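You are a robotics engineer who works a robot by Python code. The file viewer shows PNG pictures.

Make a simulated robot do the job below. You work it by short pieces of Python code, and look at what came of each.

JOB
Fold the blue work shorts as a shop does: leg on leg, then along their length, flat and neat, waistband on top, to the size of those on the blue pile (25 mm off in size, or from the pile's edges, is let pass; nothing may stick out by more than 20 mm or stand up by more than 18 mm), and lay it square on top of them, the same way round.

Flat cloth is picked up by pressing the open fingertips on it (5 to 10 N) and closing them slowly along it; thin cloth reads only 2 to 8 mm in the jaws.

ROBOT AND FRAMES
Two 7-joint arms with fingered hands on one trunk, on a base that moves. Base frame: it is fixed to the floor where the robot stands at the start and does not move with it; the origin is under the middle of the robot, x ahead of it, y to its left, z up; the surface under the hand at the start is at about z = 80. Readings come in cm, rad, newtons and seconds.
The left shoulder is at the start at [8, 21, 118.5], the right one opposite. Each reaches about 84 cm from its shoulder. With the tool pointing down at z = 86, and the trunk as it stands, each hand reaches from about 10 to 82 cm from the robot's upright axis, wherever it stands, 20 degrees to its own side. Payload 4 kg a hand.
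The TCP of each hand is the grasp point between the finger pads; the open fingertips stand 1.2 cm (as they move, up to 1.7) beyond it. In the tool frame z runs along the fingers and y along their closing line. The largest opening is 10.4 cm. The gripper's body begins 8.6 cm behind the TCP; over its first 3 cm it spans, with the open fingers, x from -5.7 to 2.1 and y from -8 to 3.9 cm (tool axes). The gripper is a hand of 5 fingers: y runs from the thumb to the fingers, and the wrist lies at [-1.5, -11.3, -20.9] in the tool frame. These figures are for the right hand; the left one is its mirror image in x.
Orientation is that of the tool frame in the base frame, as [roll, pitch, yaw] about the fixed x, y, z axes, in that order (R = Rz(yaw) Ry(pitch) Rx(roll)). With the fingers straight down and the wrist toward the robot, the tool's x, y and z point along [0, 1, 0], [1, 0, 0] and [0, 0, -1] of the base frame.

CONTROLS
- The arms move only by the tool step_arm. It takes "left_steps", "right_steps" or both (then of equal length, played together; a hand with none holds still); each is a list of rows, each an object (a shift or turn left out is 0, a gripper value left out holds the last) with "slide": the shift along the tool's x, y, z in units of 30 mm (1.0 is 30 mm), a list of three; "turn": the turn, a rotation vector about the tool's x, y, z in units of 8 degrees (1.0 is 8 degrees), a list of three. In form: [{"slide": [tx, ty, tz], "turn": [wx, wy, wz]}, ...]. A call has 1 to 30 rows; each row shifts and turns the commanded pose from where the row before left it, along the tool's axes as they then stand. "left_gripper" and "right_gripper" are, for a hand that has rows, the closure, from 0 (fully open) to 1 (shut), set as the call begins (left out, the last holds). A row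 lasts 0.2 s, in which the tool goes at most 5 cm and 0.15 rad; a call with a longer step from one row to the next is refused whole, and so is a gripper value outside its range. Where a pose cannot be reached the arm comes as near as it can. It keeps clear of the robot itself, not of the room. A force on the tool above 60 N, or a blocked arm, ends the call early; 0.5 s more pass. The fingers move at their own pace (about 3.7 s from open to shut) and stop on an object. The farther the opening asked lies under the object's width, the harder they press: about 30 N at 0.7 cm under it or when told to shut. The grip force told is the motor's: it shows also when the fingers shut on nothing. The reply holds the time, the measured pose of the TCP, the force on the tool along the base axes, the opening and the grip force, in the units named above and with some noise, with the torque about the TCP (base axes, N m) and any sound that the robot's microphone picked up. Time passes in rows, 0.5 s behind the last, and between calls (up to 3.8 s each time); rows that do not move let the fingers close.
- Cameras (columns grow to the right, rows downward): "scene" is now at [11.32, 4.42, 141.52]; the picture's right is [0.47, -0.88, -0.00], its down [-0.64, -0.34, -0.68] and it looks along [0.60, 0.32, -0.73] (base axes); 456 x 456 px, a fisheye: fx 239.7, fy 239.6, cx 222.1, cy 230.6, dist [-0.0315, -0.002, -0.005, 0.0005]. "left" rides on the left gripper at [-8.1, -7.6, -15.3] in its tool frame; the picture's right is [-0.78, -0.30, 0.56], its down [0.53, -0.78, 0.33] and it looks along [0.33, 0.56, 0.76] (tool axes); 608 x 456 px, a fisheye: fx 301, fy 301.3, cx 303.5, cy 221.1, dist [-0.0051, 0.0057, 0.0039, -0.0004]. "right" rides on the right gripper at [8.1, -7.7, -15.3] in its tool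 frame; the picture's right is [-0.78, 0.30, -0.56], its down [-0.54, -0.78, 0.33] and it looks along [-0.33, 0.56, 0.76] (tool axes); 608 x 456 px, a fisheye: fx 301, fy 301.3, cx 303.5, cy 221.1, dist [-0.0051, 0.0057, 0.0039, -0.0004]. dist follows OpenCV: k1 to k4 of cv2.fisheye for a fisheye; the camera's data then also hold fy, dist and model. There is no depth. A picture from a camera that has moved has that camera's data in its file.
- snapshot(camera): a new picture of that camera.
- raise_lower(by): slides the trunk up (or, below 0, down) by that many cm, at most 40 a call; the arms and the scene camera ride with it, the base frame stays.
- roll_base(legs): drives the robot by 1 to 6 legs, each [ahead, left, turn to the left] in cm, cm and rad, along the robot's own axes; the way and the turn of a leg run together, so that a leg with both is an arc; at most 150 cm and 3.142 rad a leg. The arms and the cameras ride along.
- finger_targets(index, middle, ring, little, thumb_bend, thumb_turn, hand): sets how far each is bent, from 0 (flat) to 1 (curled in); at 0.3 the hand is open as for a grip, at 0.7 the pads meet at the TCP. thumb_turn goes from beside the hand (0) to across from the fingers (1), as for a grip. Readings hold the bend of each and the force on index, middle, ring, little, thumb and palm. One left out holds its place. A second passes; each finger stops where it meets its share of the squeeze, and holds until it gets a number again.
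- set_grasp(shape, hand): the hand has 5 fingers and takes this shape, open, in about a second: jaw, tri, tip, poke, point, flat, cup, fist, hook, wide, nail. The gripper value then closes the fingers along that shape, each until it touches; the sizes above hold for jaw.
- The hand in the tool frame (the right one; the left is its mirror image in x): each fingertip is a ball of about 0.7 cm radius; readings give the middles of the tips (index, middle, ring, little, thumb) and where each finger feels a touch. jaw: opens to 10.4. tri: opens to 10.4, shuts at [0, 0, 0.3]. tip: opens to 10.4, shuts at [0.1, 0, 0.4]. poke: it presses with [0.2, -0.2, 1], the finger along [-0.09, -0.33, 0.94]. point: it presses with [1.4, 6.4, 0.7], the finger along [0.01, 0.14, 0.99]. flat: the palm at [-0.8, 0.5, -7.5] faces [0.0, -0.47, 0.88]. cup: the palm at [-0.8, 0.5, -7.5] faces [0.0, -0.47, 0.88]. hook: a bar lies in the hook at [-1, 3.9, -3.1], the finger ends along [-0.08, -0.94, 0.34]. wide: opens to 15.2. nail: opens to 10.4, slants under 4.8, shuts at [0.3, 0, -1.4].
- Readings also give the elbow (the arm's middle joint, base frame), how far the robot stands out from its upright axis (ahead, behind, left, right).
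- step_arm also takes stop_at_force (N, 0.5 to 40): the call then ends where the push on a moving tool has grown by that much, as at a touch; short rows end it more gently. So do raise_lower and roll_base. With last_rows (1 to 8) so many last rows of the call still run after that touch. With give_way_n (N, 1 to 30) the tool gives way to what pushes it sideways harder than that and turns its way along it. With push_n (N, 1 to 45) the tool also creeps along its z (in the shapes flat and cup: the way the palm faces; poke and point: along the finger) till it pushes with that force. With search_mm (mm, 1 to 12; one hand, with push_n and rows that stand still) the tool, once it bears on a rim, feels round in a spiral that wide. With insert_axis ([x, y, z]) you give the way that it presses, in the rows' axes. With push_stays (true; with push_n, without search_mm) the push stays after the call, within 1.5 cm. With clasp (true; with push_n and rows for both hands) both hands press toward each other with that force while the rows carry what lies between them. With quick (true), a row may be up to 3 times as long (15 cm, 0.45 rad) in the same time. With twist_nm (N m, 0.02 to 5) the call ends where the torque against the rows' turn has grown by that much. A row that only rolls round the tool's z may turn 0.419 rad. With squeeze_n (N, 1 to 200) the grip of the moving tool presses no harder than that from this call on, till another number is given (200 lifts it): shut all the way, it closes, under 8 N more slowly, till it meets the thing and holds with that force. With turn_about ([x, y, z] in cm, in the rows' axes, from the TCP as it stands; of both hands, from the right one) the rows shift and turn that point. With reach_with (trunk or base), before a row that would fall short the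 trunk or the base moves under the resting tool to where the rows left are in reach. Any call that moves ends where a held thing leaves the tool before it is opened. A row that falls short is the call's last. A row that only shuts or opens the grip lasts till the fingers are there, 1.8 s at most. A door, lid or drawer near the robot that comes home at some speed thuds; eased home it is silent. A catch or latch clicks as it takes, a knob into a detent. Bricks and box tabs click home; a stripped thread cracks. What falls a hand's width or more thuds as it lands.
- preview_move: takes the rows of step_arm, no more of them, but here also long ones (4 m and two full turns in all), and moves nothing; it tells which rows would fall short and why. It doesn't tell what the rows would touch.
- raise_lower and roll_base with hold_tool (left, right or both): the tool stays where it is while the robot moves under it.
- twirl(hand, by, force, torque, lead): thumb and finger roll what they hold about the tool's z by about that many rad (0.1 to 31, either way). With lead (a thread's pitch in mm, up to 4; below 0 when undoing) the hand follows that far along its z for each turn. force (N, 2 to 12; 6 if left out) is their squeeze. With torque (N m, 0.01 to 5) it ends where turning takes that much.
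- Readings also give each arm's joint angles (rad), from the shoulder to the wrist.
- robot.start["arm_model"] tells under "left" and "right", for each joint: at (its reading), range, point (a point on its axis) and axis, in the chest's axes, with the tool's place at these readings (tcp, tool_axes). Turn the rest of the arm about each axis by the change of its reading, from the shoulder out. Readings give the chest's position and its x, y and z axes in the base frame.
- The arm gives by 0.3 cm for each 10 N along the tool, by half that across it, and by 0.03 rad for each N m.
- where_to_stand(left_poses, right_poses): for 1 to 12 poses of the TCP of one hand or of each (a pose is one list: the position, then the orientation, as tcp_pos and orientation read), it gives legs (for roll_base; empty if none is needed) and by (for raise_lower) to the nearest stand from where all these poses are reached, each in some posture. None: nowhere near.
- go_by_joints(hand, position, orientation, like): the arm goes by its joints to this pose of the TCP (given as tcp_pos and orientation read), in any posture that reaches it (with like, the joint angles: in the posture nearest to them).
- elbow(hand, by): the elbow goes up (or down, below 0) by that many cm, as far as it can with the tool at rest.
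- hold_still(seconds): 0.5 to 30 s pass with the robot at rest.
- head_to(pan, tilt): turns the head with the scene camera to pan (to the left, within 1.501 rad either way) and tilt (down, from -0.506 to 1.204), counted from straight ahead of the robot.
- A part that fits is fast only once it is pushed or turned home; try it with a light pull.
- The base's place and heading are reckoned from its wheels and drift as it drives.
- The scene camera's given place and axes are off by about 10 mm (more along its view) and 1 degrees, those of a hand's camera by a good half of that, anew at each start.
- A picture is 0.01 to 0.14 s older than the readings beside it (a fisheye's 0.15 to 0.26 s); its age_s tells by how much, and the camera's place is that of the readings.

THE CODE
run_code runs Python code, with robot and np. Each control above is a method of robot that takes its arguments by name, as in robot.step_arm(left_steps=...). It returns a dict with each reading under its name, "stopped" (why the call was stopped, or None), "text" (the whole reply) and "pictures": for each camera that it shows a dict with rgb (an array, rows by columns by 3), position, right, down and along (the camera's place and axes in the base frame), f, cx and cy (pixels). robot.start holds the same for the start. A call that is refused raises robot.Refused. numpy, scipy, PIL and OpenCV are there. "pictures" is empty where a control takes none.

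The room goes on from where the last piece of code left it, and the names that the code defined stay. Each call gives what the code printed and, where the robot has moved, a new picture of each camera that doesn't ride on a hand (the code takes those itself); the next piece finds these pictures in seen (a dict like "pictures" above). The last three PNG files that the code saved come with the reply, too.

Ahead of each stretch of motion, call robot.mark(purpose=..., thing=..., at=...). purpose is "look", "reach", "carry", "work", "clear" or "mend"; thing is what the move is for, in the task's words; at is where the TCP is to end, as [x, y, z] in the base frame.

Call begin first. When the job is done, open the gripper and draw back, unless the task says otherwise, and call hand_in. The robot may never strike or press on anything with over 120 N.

Request:
begin()

```text
The code runs in /workdir/runs/start0.
clock: 0.0
left_tcp_pos: [43.1, 38.99, 112.67]
left_orientation: [-3.14, 0.0, 1.571]
left_wrist_force: [0.0, 0.0, 0.0]
left_ft_torque: [0.0, 0.0, 0.0]
left_grip_width: 10.36
left_gripper_force: 0.0
left_shape: jaw
left_bend: [0.3, 0.3, 0.3, 0.3, 0.3, 0.97]
left_finger forces: [0.0, 0.0, 0.0, 0.1, 0.0, 0.0]
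left_fingertips: [[-0.53, 5.84, 0.37], [1.15, 5.91, 0.5], [2.81, 6.02, 0.04], [4.32, 5.78, -1.85], [0.03, -5.9, 0.12]]
left_joint angles: [1.395, 1.445, -0.829, 1.806, 1.388, -1.705, 0.279]
left_elbow: [11.8, 50.4, 113.4]
right_tcp_pos: [49.36, 0.99, 108.82]
right_orientation: [-3.14, 0.0, 1.571]
right_wrist_force: [0.0, 0.0, 0.0]
right_ft_torque: [0.0, 0.0, 0.0]
right_grip_width: 10.36
right_gripper_force: 0.1
right_shape: jaw
right_bend: [0.3, 0.3, 0.3, 0.3, 0.3, 0.97]
right_finger forces: [0.0, 0.1, 0.0, 0.0, 0.0, 0.1]
right_fingertips: [[0.59, 5.74, 0.3], [-1.11, 5.85, 0.38], [-2.84, 5.89, -0.04], [-4.31, 5.7, -1.9], [-0.02, -5.9, 0.16]]
right_joint angles: [0.236, 1.726, -1.297, 1.651, 1.103, -1.709, 1.328]
right_elbow: [36.5, -29.8, 122.6]
trunk travel left (down, up): [-56.0, 28.0]
robot x, y, heading: [0.02, 0.18, -0.001]
stands out: [57.0, 27.0, 57.0, 36.0]
chest position: [0.29, 0.14, 118.48]
chest axes: [[1.0, 0.0, -0.0025], [0.0, 1.0, -0.0012], [0.0025, 0.0012, 1.0]]
head pan, tilt: [0.489, 0.815]
at 0 s; pictures: scene
```

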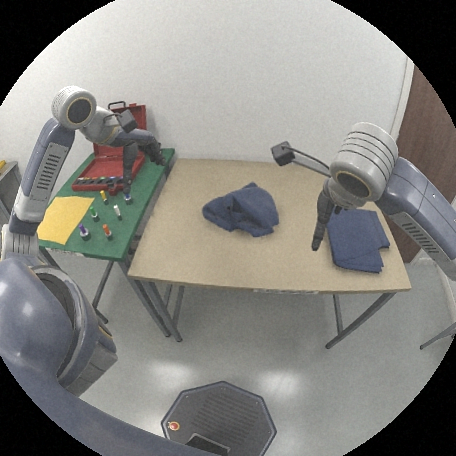

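```python
import numpy as np, cv2
from PIL import Image
print(robot.start.keys())
for k,v in robot.start.items():
    if k not in ('pictures','text'): print(k, v)
pics={}
for c in ['scene','left','right']:
    r=robot.snapshot(camera=c)
    p=r['pictures'][c]
    pics[c]=p
    print(c,{k:v for k,v in p.items() if k!='rgb'})
    im=Image.fromarray(p['rgb'])
    im=im.resize((im.width*2,im.height*2),Image.LANCZOS)
    im.save(f'{c}0.png')
```

```text
dict_keys(['stopped', 'text', 'clock', 'left_tcp_pos', 'left_orientation', 'left_wrist_force', 'left_ft_torque', 'left_grip_width', 'left_gripper_force', 'left_shape', 'left_bend', 'left_finger forces', 'left_fingertips', 'left_joint angles', 'left_elbow', 'right_tcp_pos', 'right_orientation', 'right_wrist_force', 'right_ft_torque', 'right_grip_width', 'right_gripper_force', 'right_shape', 'right_bend', 'right_finger forces', 'right_fingertips', 'right_joint angles', 'right_elbow', 'trunk travel left (down, up)', 'robot x, y, heading', 'stands out', 'chest position', 'chest axes', 'head pan, tilt', 'pictures', 'arm_model'])
stopped None
clock 0.0
left_tcp_pos [43.1, 38.99, 112.67]
left_orientation [-3.14, 0.0, 1.571]
left_wrist_force [0.0, 0.0, 0.0]
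left_ft_torque [0.0, 0.0, 0.0]
left_grip_width 10.36
left_gripper_force 0.0
left_shape jaw
left_bend [0.3, 0.3, 0.3, 0.3, 0.3, 0.97]
left_finger forces [0.0, 0.0, 0.0, 0.1, 0.0, 0.0]
left_fingertips [[-0.53, 5.84, 0.37], [1.15, 5.91, 0.5], [2.81, 6.02, 0.04], [4.32, 5.78, -1.85], [0.03, -5.9, 0.12]]
left_joint angles [1.395, 1.445, -0.829, 1.806, 1.388, -1.705, 0.279]
left_elbow [11.8, 50.4, 113.4]
right_tcp_pos [49.36, 0.99, 108.82]
right_orientation [-3.14, 0.0, 1.571]
right_wrist_force [0.0, 0.0, 0.0]
right_ft_torque [0.0, 0.0, 0.0]
right_grip_width 10.36
right_gripper_force 0.1
right_shape jaw
right_bend [0.3, 0.3, 0.3, 0.3, 0.3, 0.97]
right_finger forces [0.0, 0.1, 0.0, 0.0, 0.0, 0.1]
right_fingertips [[0.59, 5.74, 0.3], [-1.11, 5.85, 0.38], [-2.84, 5.89, -0.04], [-4.31, 5.7, -1.9], [-0.02, -5.9, 0.16]]
right_joint angles [0.236, 1.726, -1.297, 1.651, 1.103, -1.709, 1.328]
right_elbow [36.5, -29.8, 122.6]
trunk travel left (down, up) [-56.0, 28.0]
robot x, y, heading [0.02, 0.18, -0.001]
stands out [57.0, 27.0, 57.0, 36.0]
chest position [0.29, 0.14, 118.48]
chest axes [[1.0, 0.0, -0.0025], [0.0, 1.0, -0.0012], [0.0025, 0.0012, 1.0]]
head pan, tilt [0.489, 0.815]
arm_model {'left': {'at': [1.39365, 1.44443, -0.82868, 1.80624, 1.38754, -1.70606, 0.27855], 'range': [[-1.8675, 1.8675], [-1.15192, 2.16421], [-2.56563, 2.56563], [0.03491, 2.56563], [-2.86234, 2.86234], [-2.00713, 2.00713], [-3.00197, 3.00197]], 'point': [[7.69, 20.85, 7.05], [7.71, 20.86, 0.05], [9.28, 29.65, -1.07], [11.48, 50.25, -5.02], [17.3, 45.75, 1.46], [31.13, 40.17, 15.39], [35.36, 40.19, 9.81]], 'axis': [[-0.0025, -0.0012, 1.0], [0.9844, -0.1762, 0.0022], [-0.1751, -0.9767, 0.1244], [0.6507, -0.2096, -0.7298], [-0.6776, 0.2734, -0.6827], [-0.2184, -0.9613, -0.1682], [-0.6045, -0.0021, 0.7966]],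 'slides': [False, False, False, False, False, False, False], 'tcp': [42.55, 38.72, -5.5], 'tool_axes': [[-0.0007, 1.0, 0.002], [1.0, 0.0007, 0.0034], [0.0034, 0.002, -1.0]]}, 'right': {'at': [0.2351, 1.72543, -1.29678, 1.65021, 1.10305, -1.70903, 1.3275], 'range': [[-1.8675, 1.8675], [-1.15192, 2.16421], [-2.56563, 2.56563], [0.03491, 2.56563], [-2.86234, 2.86234], [-2.00713, 2.00713], [-3.00197, 3.00197]], 'point': [[7.69, -21.15, 7.0], [7.71, -21.14, 0.0], [16.35, -23.22, 1.41], [36.16, -29.94, 4.15], [35.23, -20.41, 6.25], [37.4, -0.81, 11.47], [41.63, -0.8, 5.89]], 'axis': [[0.0025, 0.0012, -1.0], [-0.2329, -0.9725, -0.0017], [0.9605, -0.2304, 0.1561], [-0.2096, -0.2298, 0.9504], [0.1063, 0.9609, 0.2558], [0.773, -0.2416, 0.5865], [0.6048, 0.0017, -0.7964]], 'slides': [False, False, False, False, False, False, False], 'tcp': [48.82, 0.73, -9.41], 'tool_axes': [[-0.0005, 1.0, 0.0017], [1.0, 0.0005, 0.0037], [0.0037, 0.0017, -1.0]]}}
scene {'position': array([ 11.32,   4.42, 141.52]), 'right': array([ 4.701e-01, -8.826e-01, -1.000e-04]), 'down': array([-0.6436, -0.3427, -0.6843]), 'along': array([ 0.604 ,  0.3217, -0.7292]), 'f': 239.7, 'cx': 222.1, 'cy': 230.6, 'fy': 239.6, 'dist': array([-0.0315, -0.002 , -0.005 ,  0.0005]), 'model': 'fisheye', 'age_s': 0.226}
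left {'position': array([ 35.48,  30.8 , 127.93]), 'right': array([-0.2959, -0.7769, -0.5558]), 'down': array([-0.7779,  0.5336, -0.3318]), 'along': array([ 0.5544,  0.3342, -0.7622]), 'f': 301.0, 'cx': 303.5, 'cy': 221.1, 'fy': 301.3, 'dist': array([-0.0051,  0.0057,  0.0039, -0.0004]), 'model': 'fisheye', 'age_s': 0.17}
right {'position': array([ 41.73,   9.08, 124.13]), 'right': array([ 0.2972, -0.7753,  0.5573]), 'down': array([-0.7768, -0.5358, -0.331 ]), 'along': array([ 0.5552, -0.3345, -0.7615]), 'f': 301.0, 'cx': 303.5, 'cy': 221.1, 'fy': 301.3, 'dist': array([-0.0051,  0.0057,  0.0039, -0.0004]), 'model': 'fisheye', 'age_s': 0.254}
at 0 s; pictures: scene0.png, left0.png, right0.png
```

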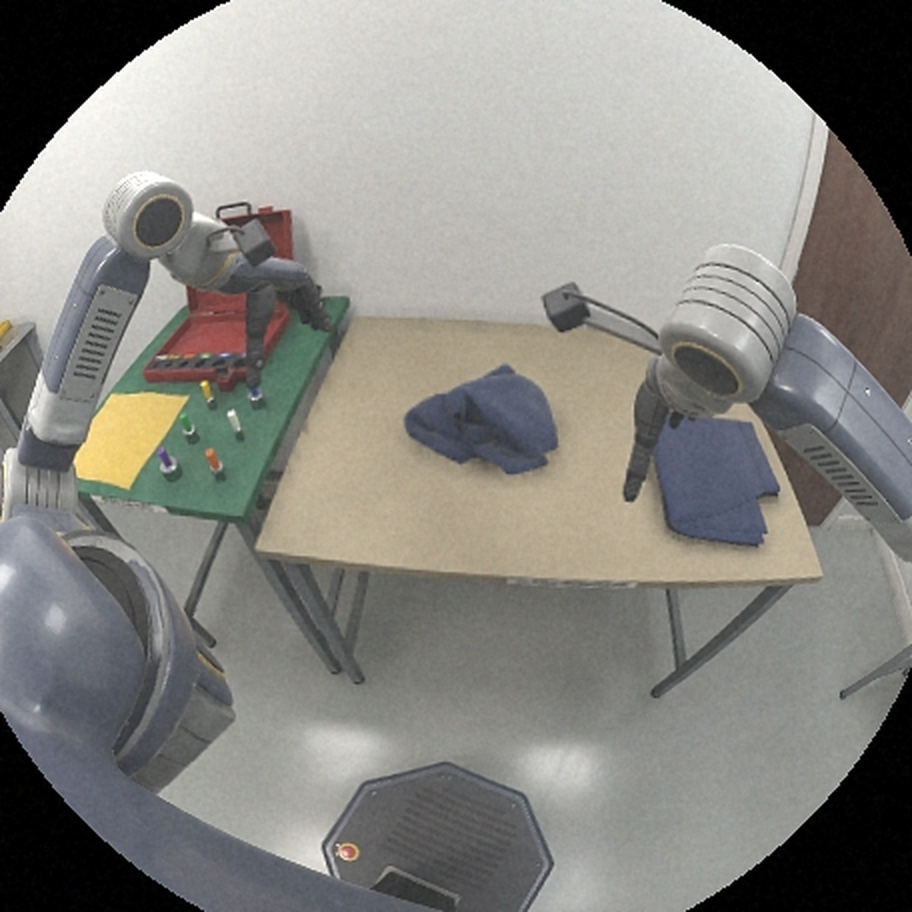

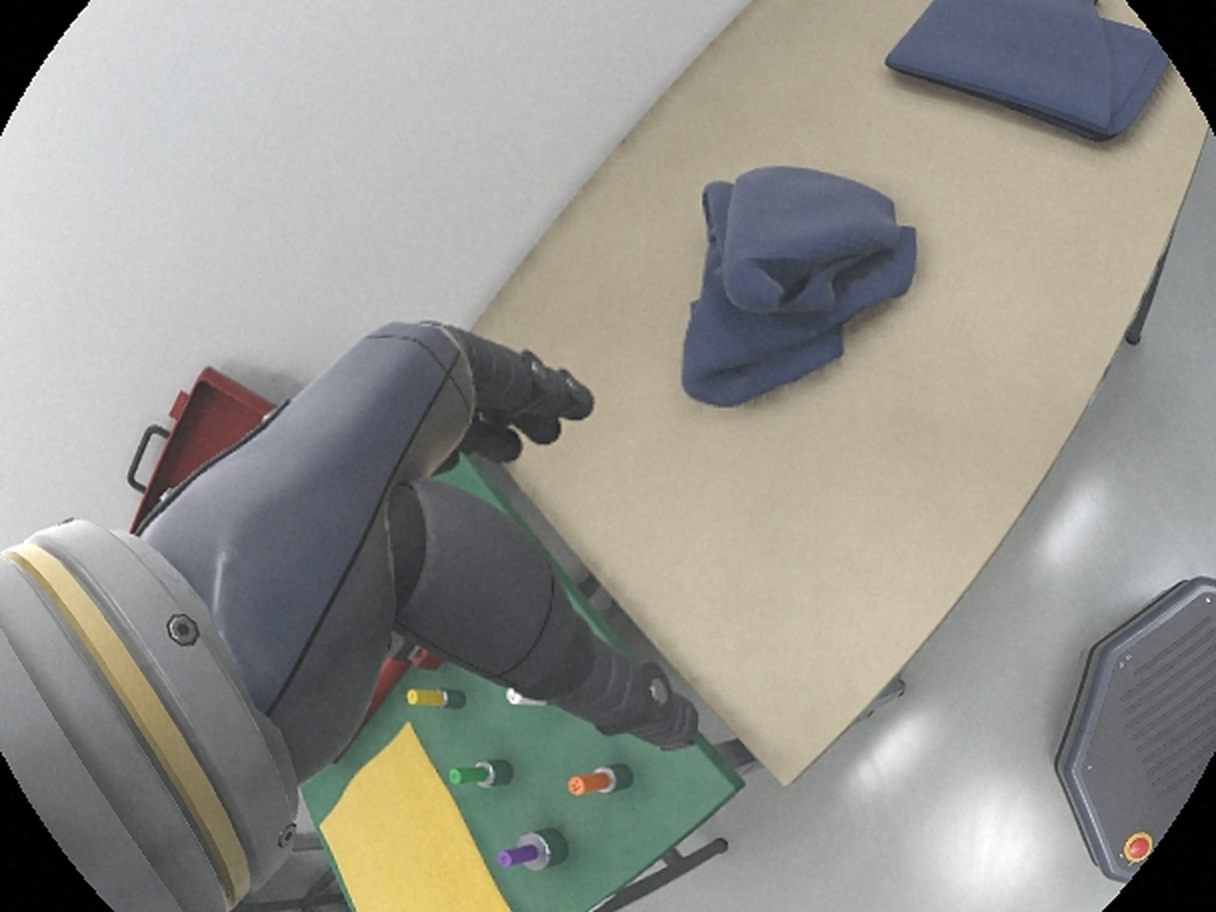

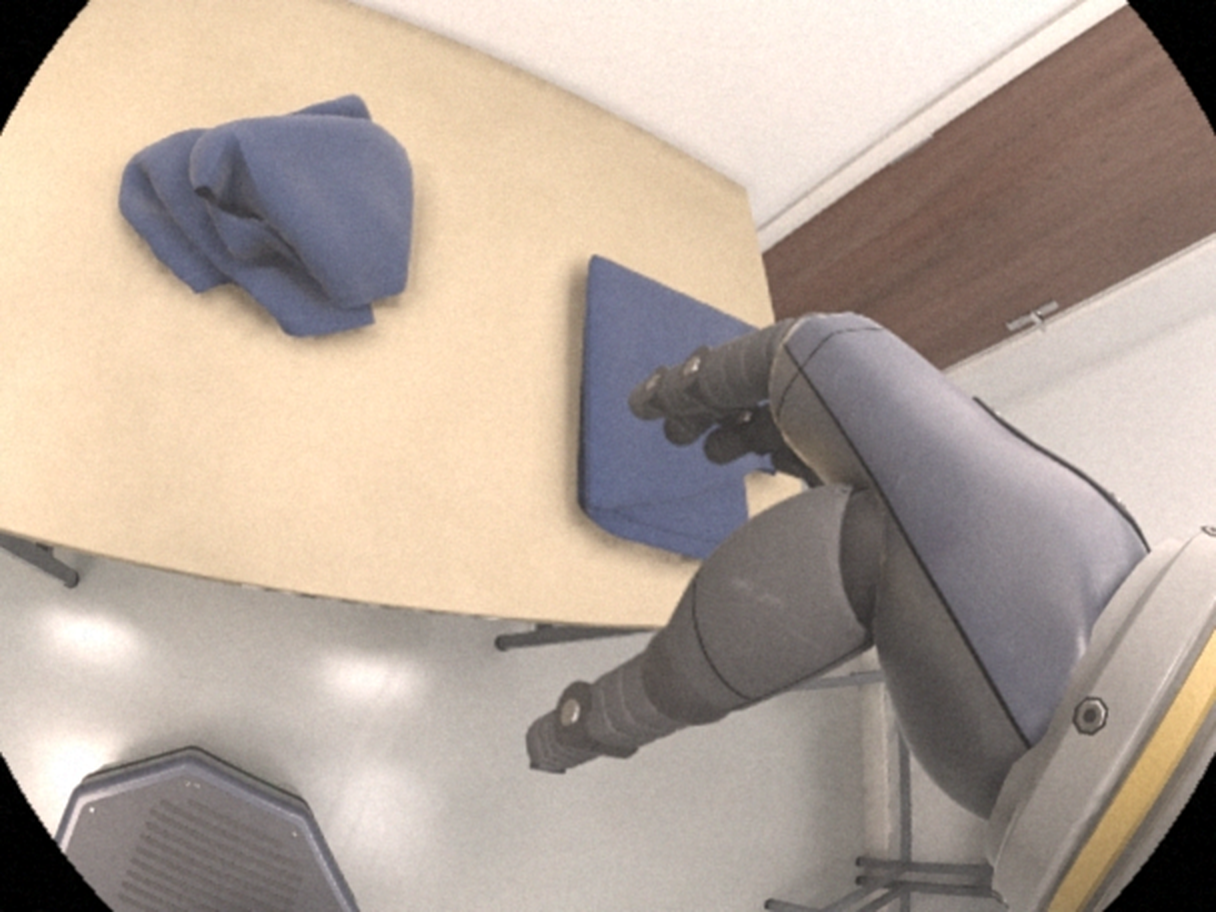

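```python
from scipy.spatial.transform import Rotation as Rot
from PIL import ImageDraw
def proj(p,P):
    P=np.asarray(P,float); d=P-p['position']
    x=d@p['right']; y=d@p['down']; z=d@p['along']
    r=np.hypot(x,y); th=np.arctan2(r,z); k=p['dist']
    td=th*(1+k[0]*th**2+k[1]*th**4+k[2]*th**6+k[3]*th**8)
    s=td/np.maximum(r,1e-9)
    return np.stack([p['cx']+p['f']*x*s,p['cy']+p['fy']*y*s],-1)
def ray(p,uv):
    u,v=uv; x=(u-p['cx'])/p['f']; y=(v-p['cy'])/p['fy']; td=np.hypot(x,y); k=p['dist']; th=td
    for i in range(20):
        th=td/(1+k[0]*th**2+k[1]*th**4+k[2]*th**6+k[3]*th**8)
    s=np.sin(th)/max(td,1e-9)
    return x*s*p['right']+y*s*p['down']+np.cos(th)*p['along']
def onz(p,uv,z=80):
    d=ray(p,uv); t=(z-p['position'][2])/d[2]; return p['position']+t*d
def tri(obs):
    A=np.zeros((3,3)); b=np.zeros(3)
    for p,uv in obs:
        d=ray(p,uv); M=np.eye(3)-np.outer(d,d); A+=M; b+=M@p['position']
    X=np.linalg.solve(A,b)
    return X,[np.round(proj(p,X)-np.array(uv),1) for p,uv in obs]
def ortho(p,xr,yr,z=80,s=10,grid=10,gain=1.0):
    # image: up = +x, left = +y
    xs=np.arange(xr[1],xr[0],-1/s); ys=np.arange(yr[1],yr[0],-1/s)
    X,Y=np.meshgrid(xs,ys,indexing='ij')
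    uv=proj(p,np.stack([X,Y,np.full_like(X,z)],-1)).astype(np.float32)
    im=cv2.remap(p['rgb'],uv[...,0],uv[...,1],cv2.INTER_CUBIC)
    im=np.clip(im.astype(float)*gain,0,255).astype(np.uint8)
    im=Image.fromarray(im); d=ImageDraw.Draw(im,'RGBA')
    if grid:
        for x in range(int(np.ceil(xr[0]/grid))*grid,int(xr[1])+1,grid):
            r=(xr[1]-x)*s; d.line([(0,r),(im.width,r)],fill=(255,255,0,70)); d.text((2,r),f'x{x}',fill=(255,0,0,255))
        for y in range(int(np.ceil(yr[0]/grid))*grid,int(yr[1])+1,grid):
            c=(yr[1]-y)*s; d.line([(c,0),(c,im.height)],fill=(255,255,0,70)); d.text((c+2,2),f'y{y}',fill=(255,0,0,255))
    return im
for c in pics: ortho(pics[c],(10,120),(-60,70),s=8).save(f'o_{c}.png')
# table corners
print('near-left corner',tri([(pics['scene'],(257/2,549/2)),(pics['left'],(787/2,785/2))]))
print('pile far-left',tri([(pics['right'],(594/2,256/2)),(pics['left'],(886/2,62/2))]))
```

```text
near-left corner (array([32.15064279, 48.89483867, 78.90476821]), [array([ 2.7, -0.1]), array([-2.5,  4.8])])
pile far-left (array([91.91531569, -0.14096064, 81.83688437]), [array([-0.4,  0.6]), array([-0.4, -0.5])])
at 0 s; pictures: o_scene.png, o_left.png, o_right.png
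```

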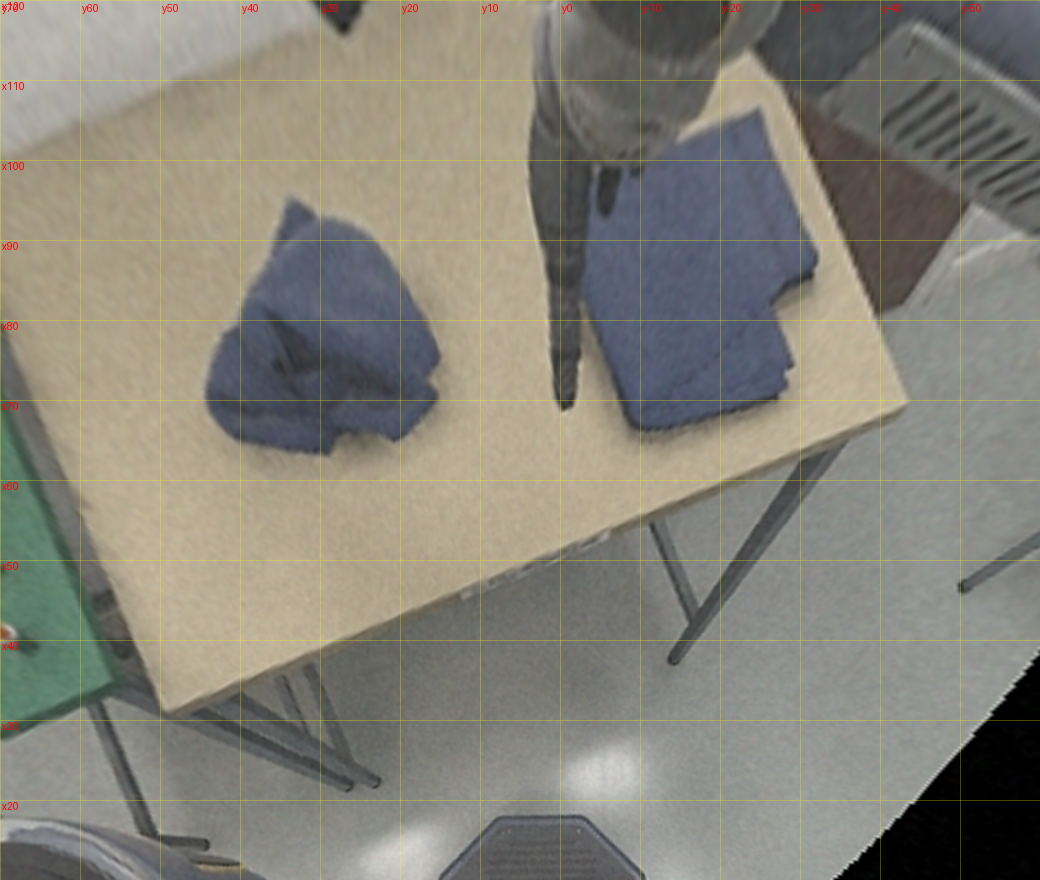

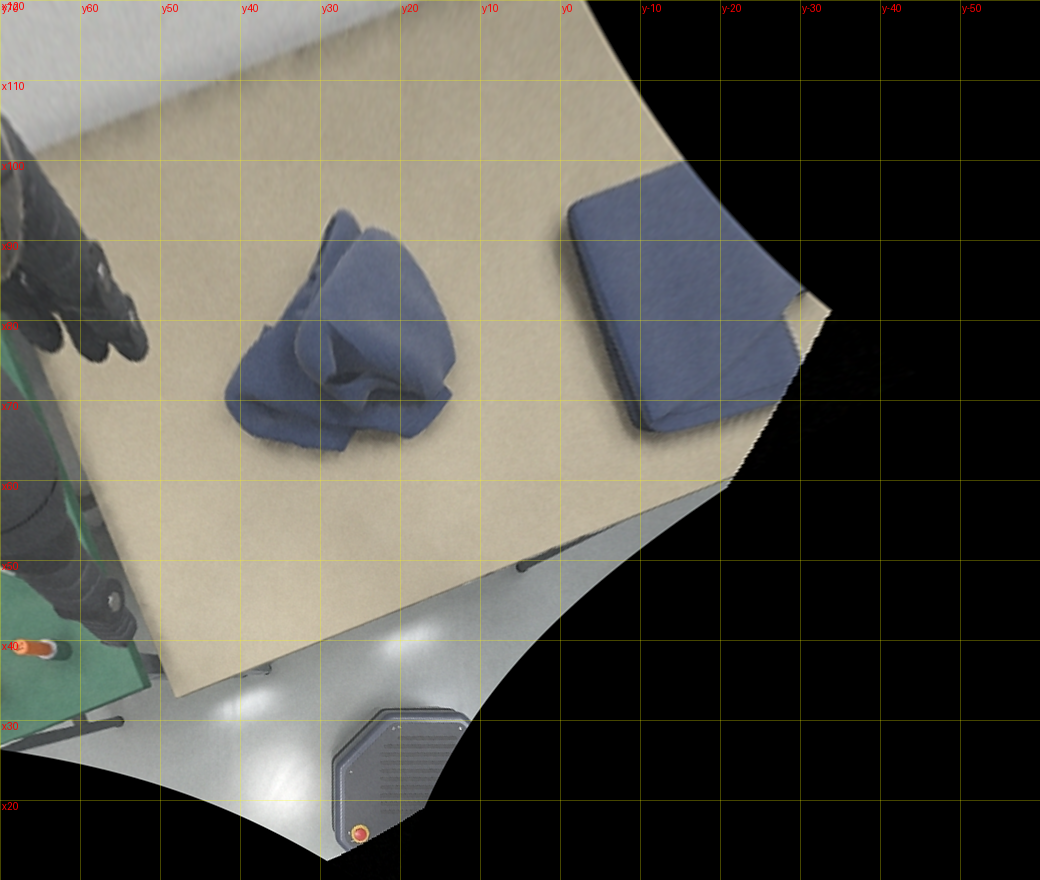

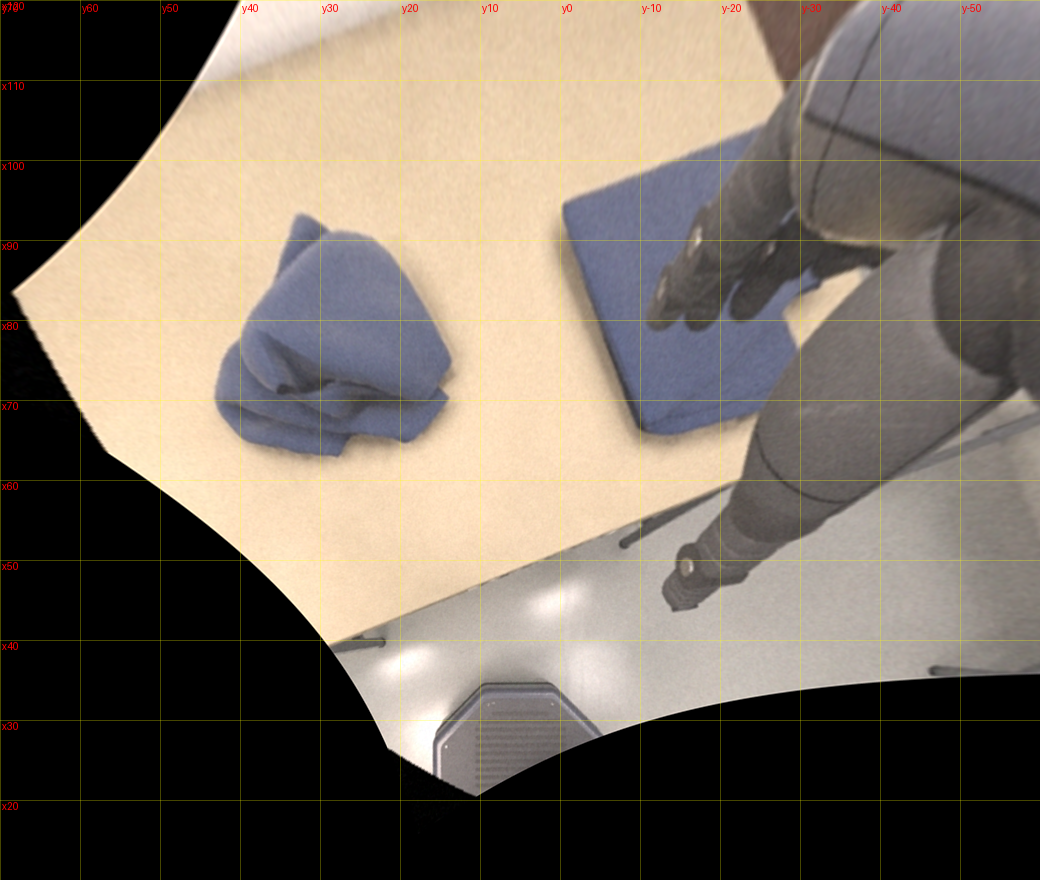

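```python
def snap(c,n=6):
    acc=None
    for i in range(n):
        p=robot.snapshot(camera=c)['pictures'][c]
        acc=p['rgb'].astype(float) if acc is None else acc+p['rgb']
    p=dict(p); p['rgb']=(acc/n).astype(np.float32)
    return p
def crop(p,box,s=5,lo=20,hi=170,ticks=20):
    x0,y0,x1,y1=box
    a=np.asarray(p['rgb'],float)[y0:y1,x0:x1]
    a=np.clip((a-lo)/(hi-lo),0,1)*255
    a=cv2.resize(a.astype(np.float32),None,fx=s,fy=s,interpolation=cv2.INTER_CUBIC)
    im=Image.fromarray(np.clip(a,0,255).astype(np.uint8)); d=ImageDraw.Draw(im)
    for x in range(int(np.ceil(x0/ticks))*ticks,x1,ticks):
        c=(x-x0+.5)*s; d.line([(c,0),(c,8)],fill=(255,0,0)); d.text((c+2,8),str(x),fill=(255,0,0))
    for y in range(int(np.ceil(y0/ticks))*ticks,y1,ticks):
        c=(y-y0+.5)*s; d.line([(0,c),(8,c)],fill=(255,0,0)); d.text((10,c-5),str(y),fill=(255,0,0))
    return im
pics={c:snap(c,8) for c in ['scene','left','right']}
crop(pics['left'],(325,65,475,215),s=7).save('a.png')
crop(pics['right'],(45,35,225,185),s=6,lo=30,hi=190).save('b.png')
crop(pics['scene'],(190,170,410,290),s=6,lo=20,hi=150).save('c.png')
```

```text
at 0 s; pictures: a.png, b.png, c.png
```

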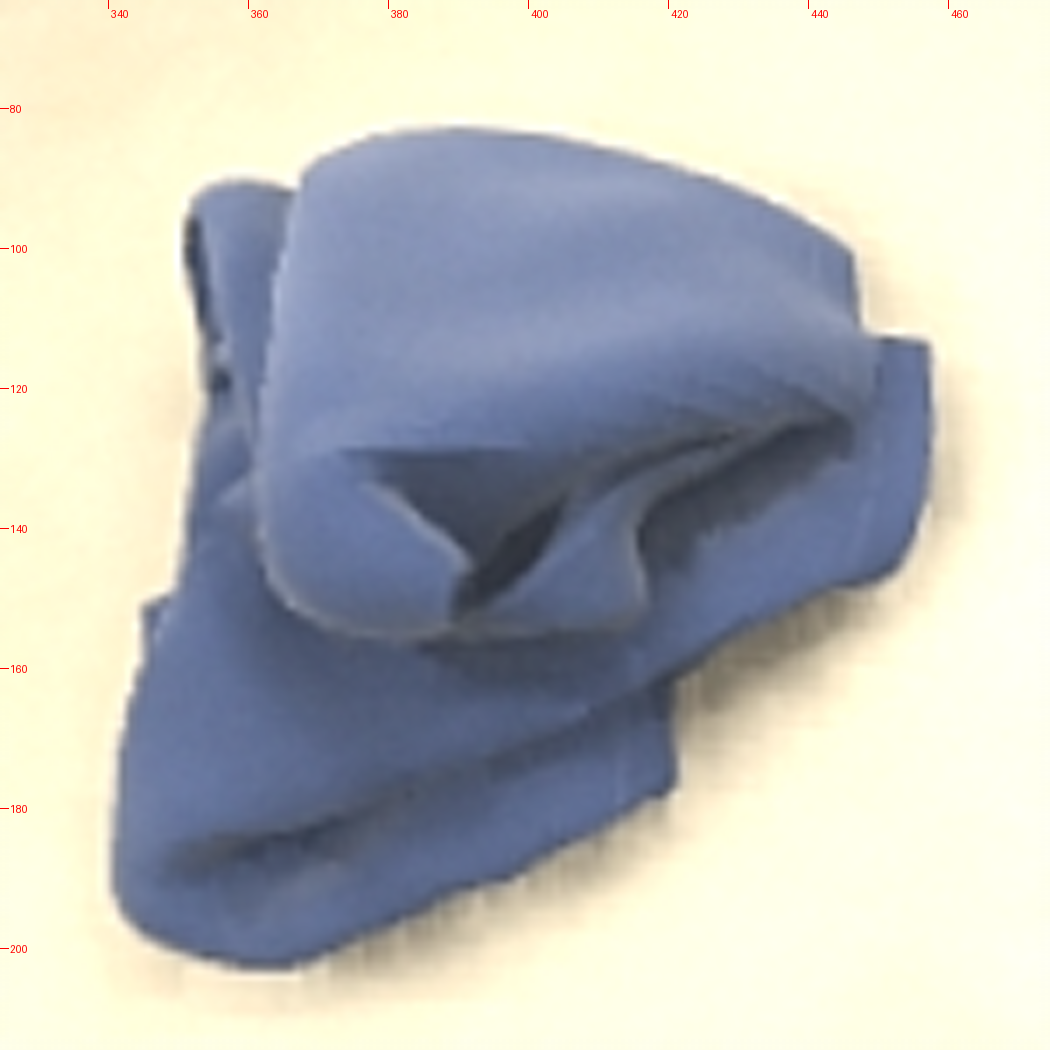

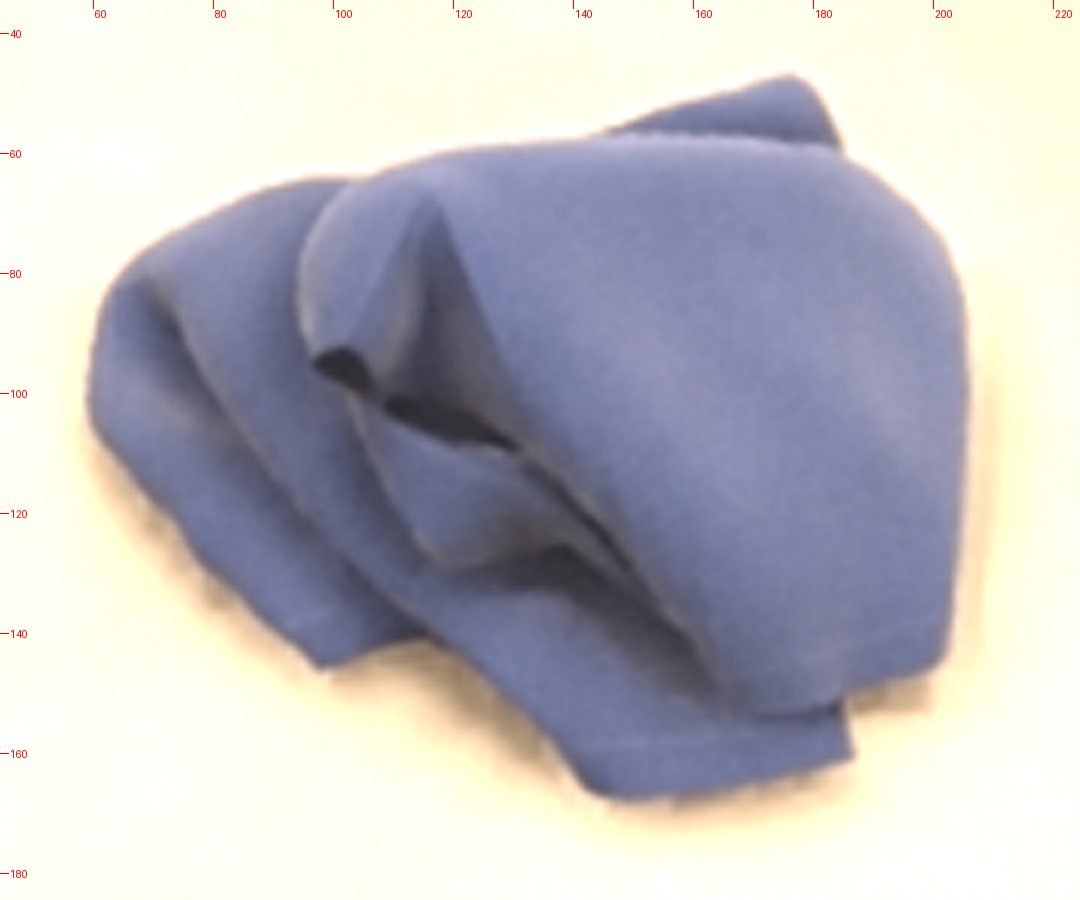

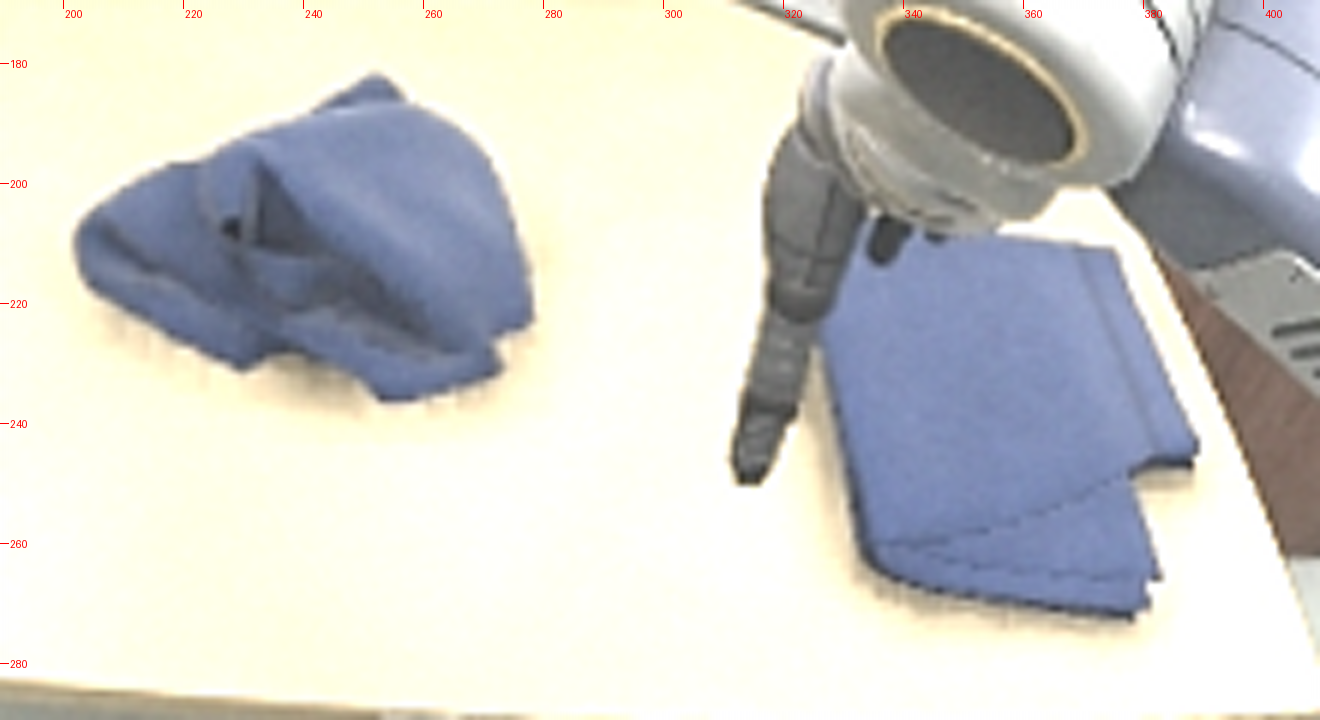

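```python
def hp(p,box,s=7,sig=3,g=9,ticks=20):
    x0,y0,x1,y1=box
    a=np.asarray(p['rgb'],np.float32).mean(-1)
    rgb=np.asarray(p['rgb'],np.float32)
    m=((rgb[...,2]-rgb[...,0])>3).astype(np.float32)
    b=cv2.GaussianBlur(a*m,(0,0),sig)/np.maximum(cv2.GaussianBlur(m,(0,0),sig),1e-3)
    h=np.where(m>0,128+g*(a-b)+0.7*(b-95),255)
    q={'rgb':np.repeat(h[...,None],3,-1)}
    return crop(q,box,s=s,lo=0,hi=255,ticks=ticks)
pics={c:snap(c,24) for c in ['scene','left','right']}
hp(pics['left'],(325,65,475,215),s=7).save('a.png')
hp(pics['right'],(45,35,225,185),s=6).save('b.png')
hp(pics['scene'],(190,170,410,290),s=6).save('c.png')
```

```text
at 0 s; pictures: a.png, b.png, c.png
```

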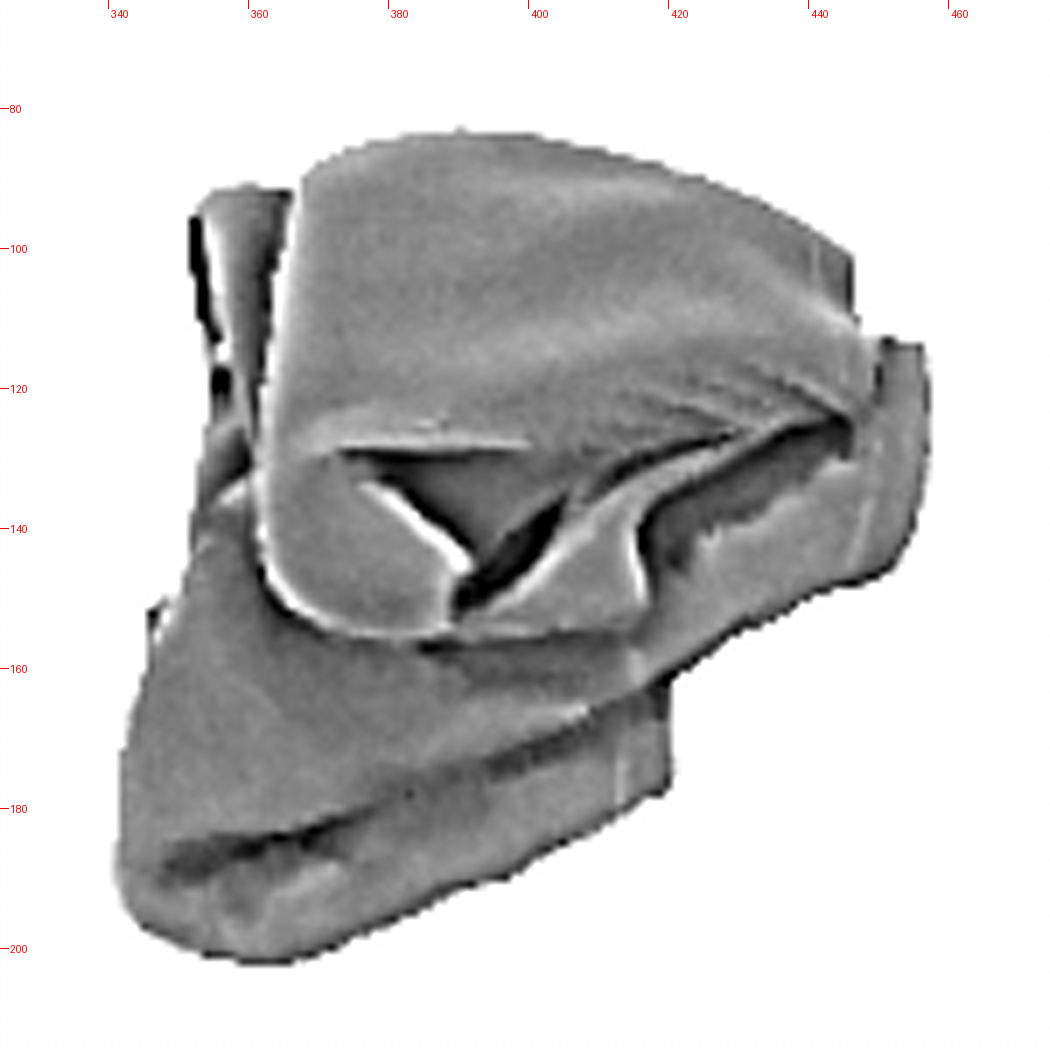

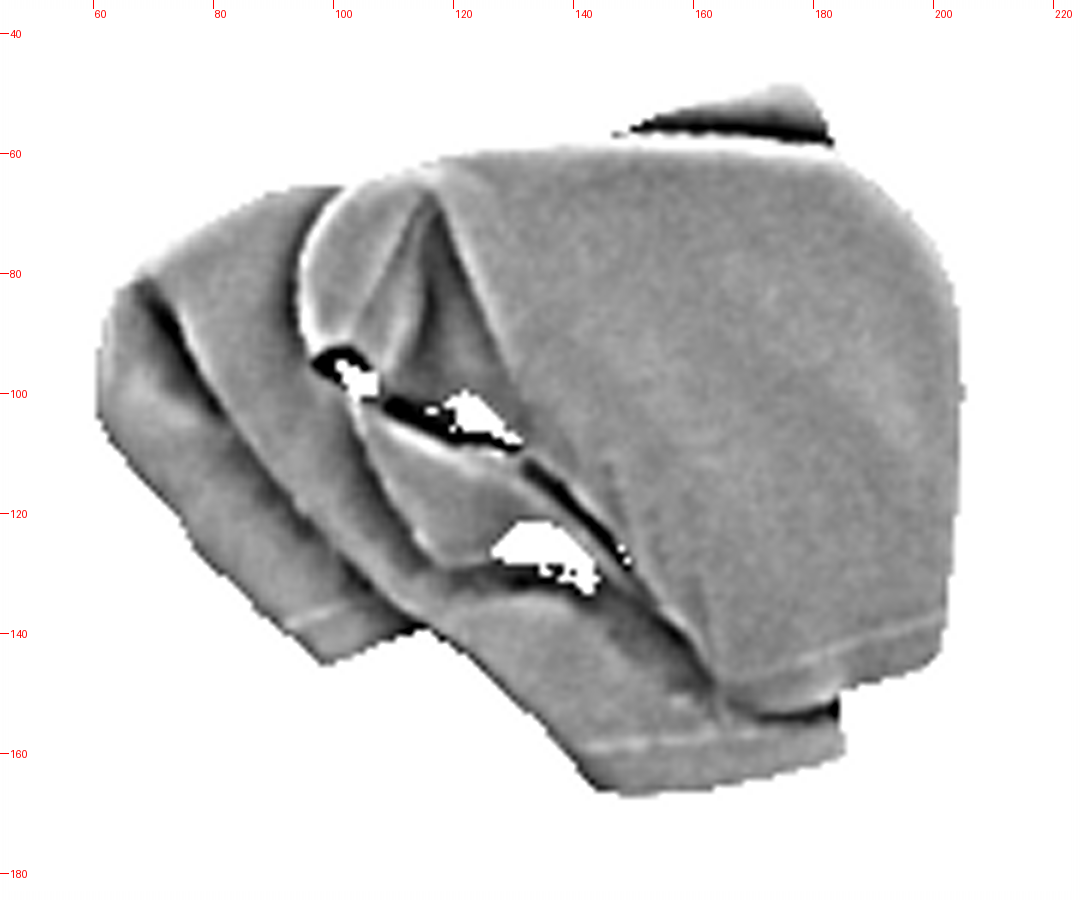

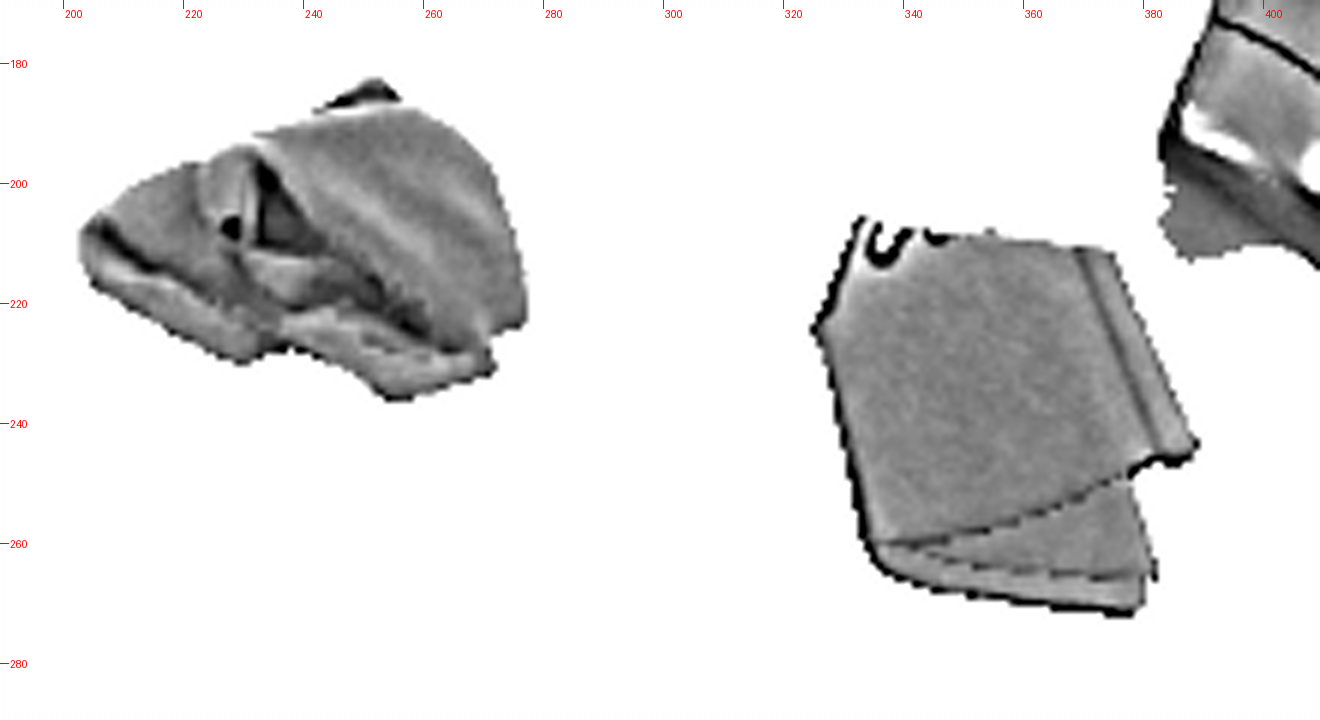

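```python
L,Rr,S=pics['left'],pics['right'],pics['scene']
pts={'A':((420.5,177),(98,145.5),(230,231)),'B':((457,113),(186.5,160.5),(273,231)),'C':((451,147),(145,167),(254,236)),
'D':((446,100),(201,144),(278,222)),'E':((355,92),(176,47),(252,182)),'F':((390,152),(97,95),(226,207)),'G':((416,152),(120,128),(238,221)),
'H':((372,129),(116,66),(232,195))}
TH=np.radians(22)
Rt=Rot.from_euler('z',TH).as_matrix()   # table axes -> base
def T2B(p): return np.asarray(p,float)@Rt.T
def B2T(p): return np.asarray(p,float)@Rt
for k,(a,b,c) in pts.items():
    X,e=tri([(L,a),(Rr,b)]); print(k,np.round(X,1),'T',np.round(B2T(X),1),e,'scene err',np.round(proj(S,X)-c,1))
def toT(p):
    q=dict(p)
    for k in ('position','right','down','along'): q[k]=B2T(p[k])
    return q
ortho(toT(S),(40,125),(-75,45),s=9,gain=1.2).save('a.png')
ortho(toT(L),(40,125),(-75,45),s=9,gain=1.2).save('b.png')
ortho(toT(Rr),(40,125),(-75,45),s=9).save('c.png')
```

```text
A [62.7 27.3 81.4] T [68.3  1.9 81.4] [array([0.7, 0.8]), array([ 0.5, -1.1])] scene err [3.5 0.4]
B [69.8 13.9 81.2] T [ 69.9 -13.2  81.2] [array([0.5, 0.6]), array([ 0.4, -0.8])] scene err [3.7 0.7]
C [65.2 19.1 79.8] T [67.6 -6.7 79.8] [array([0.7, 0.8]), array([ 0.5, -1.1])] scene err [3.8 2. ]
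D [73.9 13.6 81.5] T [ 73.6 -15.   81.5] [array([-0.1, -0.1]), array([-0.1,  0.1])] scene err [3.1 2.1]
E [81.9 27.8 89.5] T [86.4 -4.9 89.5] [array([-0.1, -0.1]), array([-0. ,  0.1])] scene err [3.5 1.1]
F [64.5 29.5 89.9] T [70.9  3.2 89.9] [array([0.5, 0.6]), array([ 0.4, -0.8])] scene err [4.8 0.6]
G [65.9 25.6 83.9] T [70.7 -1.  83.9] [array([0.4, 0.4]), array([ 0.3, -0.6])] scene err [4.6 1. ]
H [68.4 29.8 92.5] T [74.5  2.  92.5] [array([0.1, 0.2]), array([ 0.2, -0.2])] scene err [ 3.6 -0.4]
at 0 s; pictures: a.png, b.png, c.png
```

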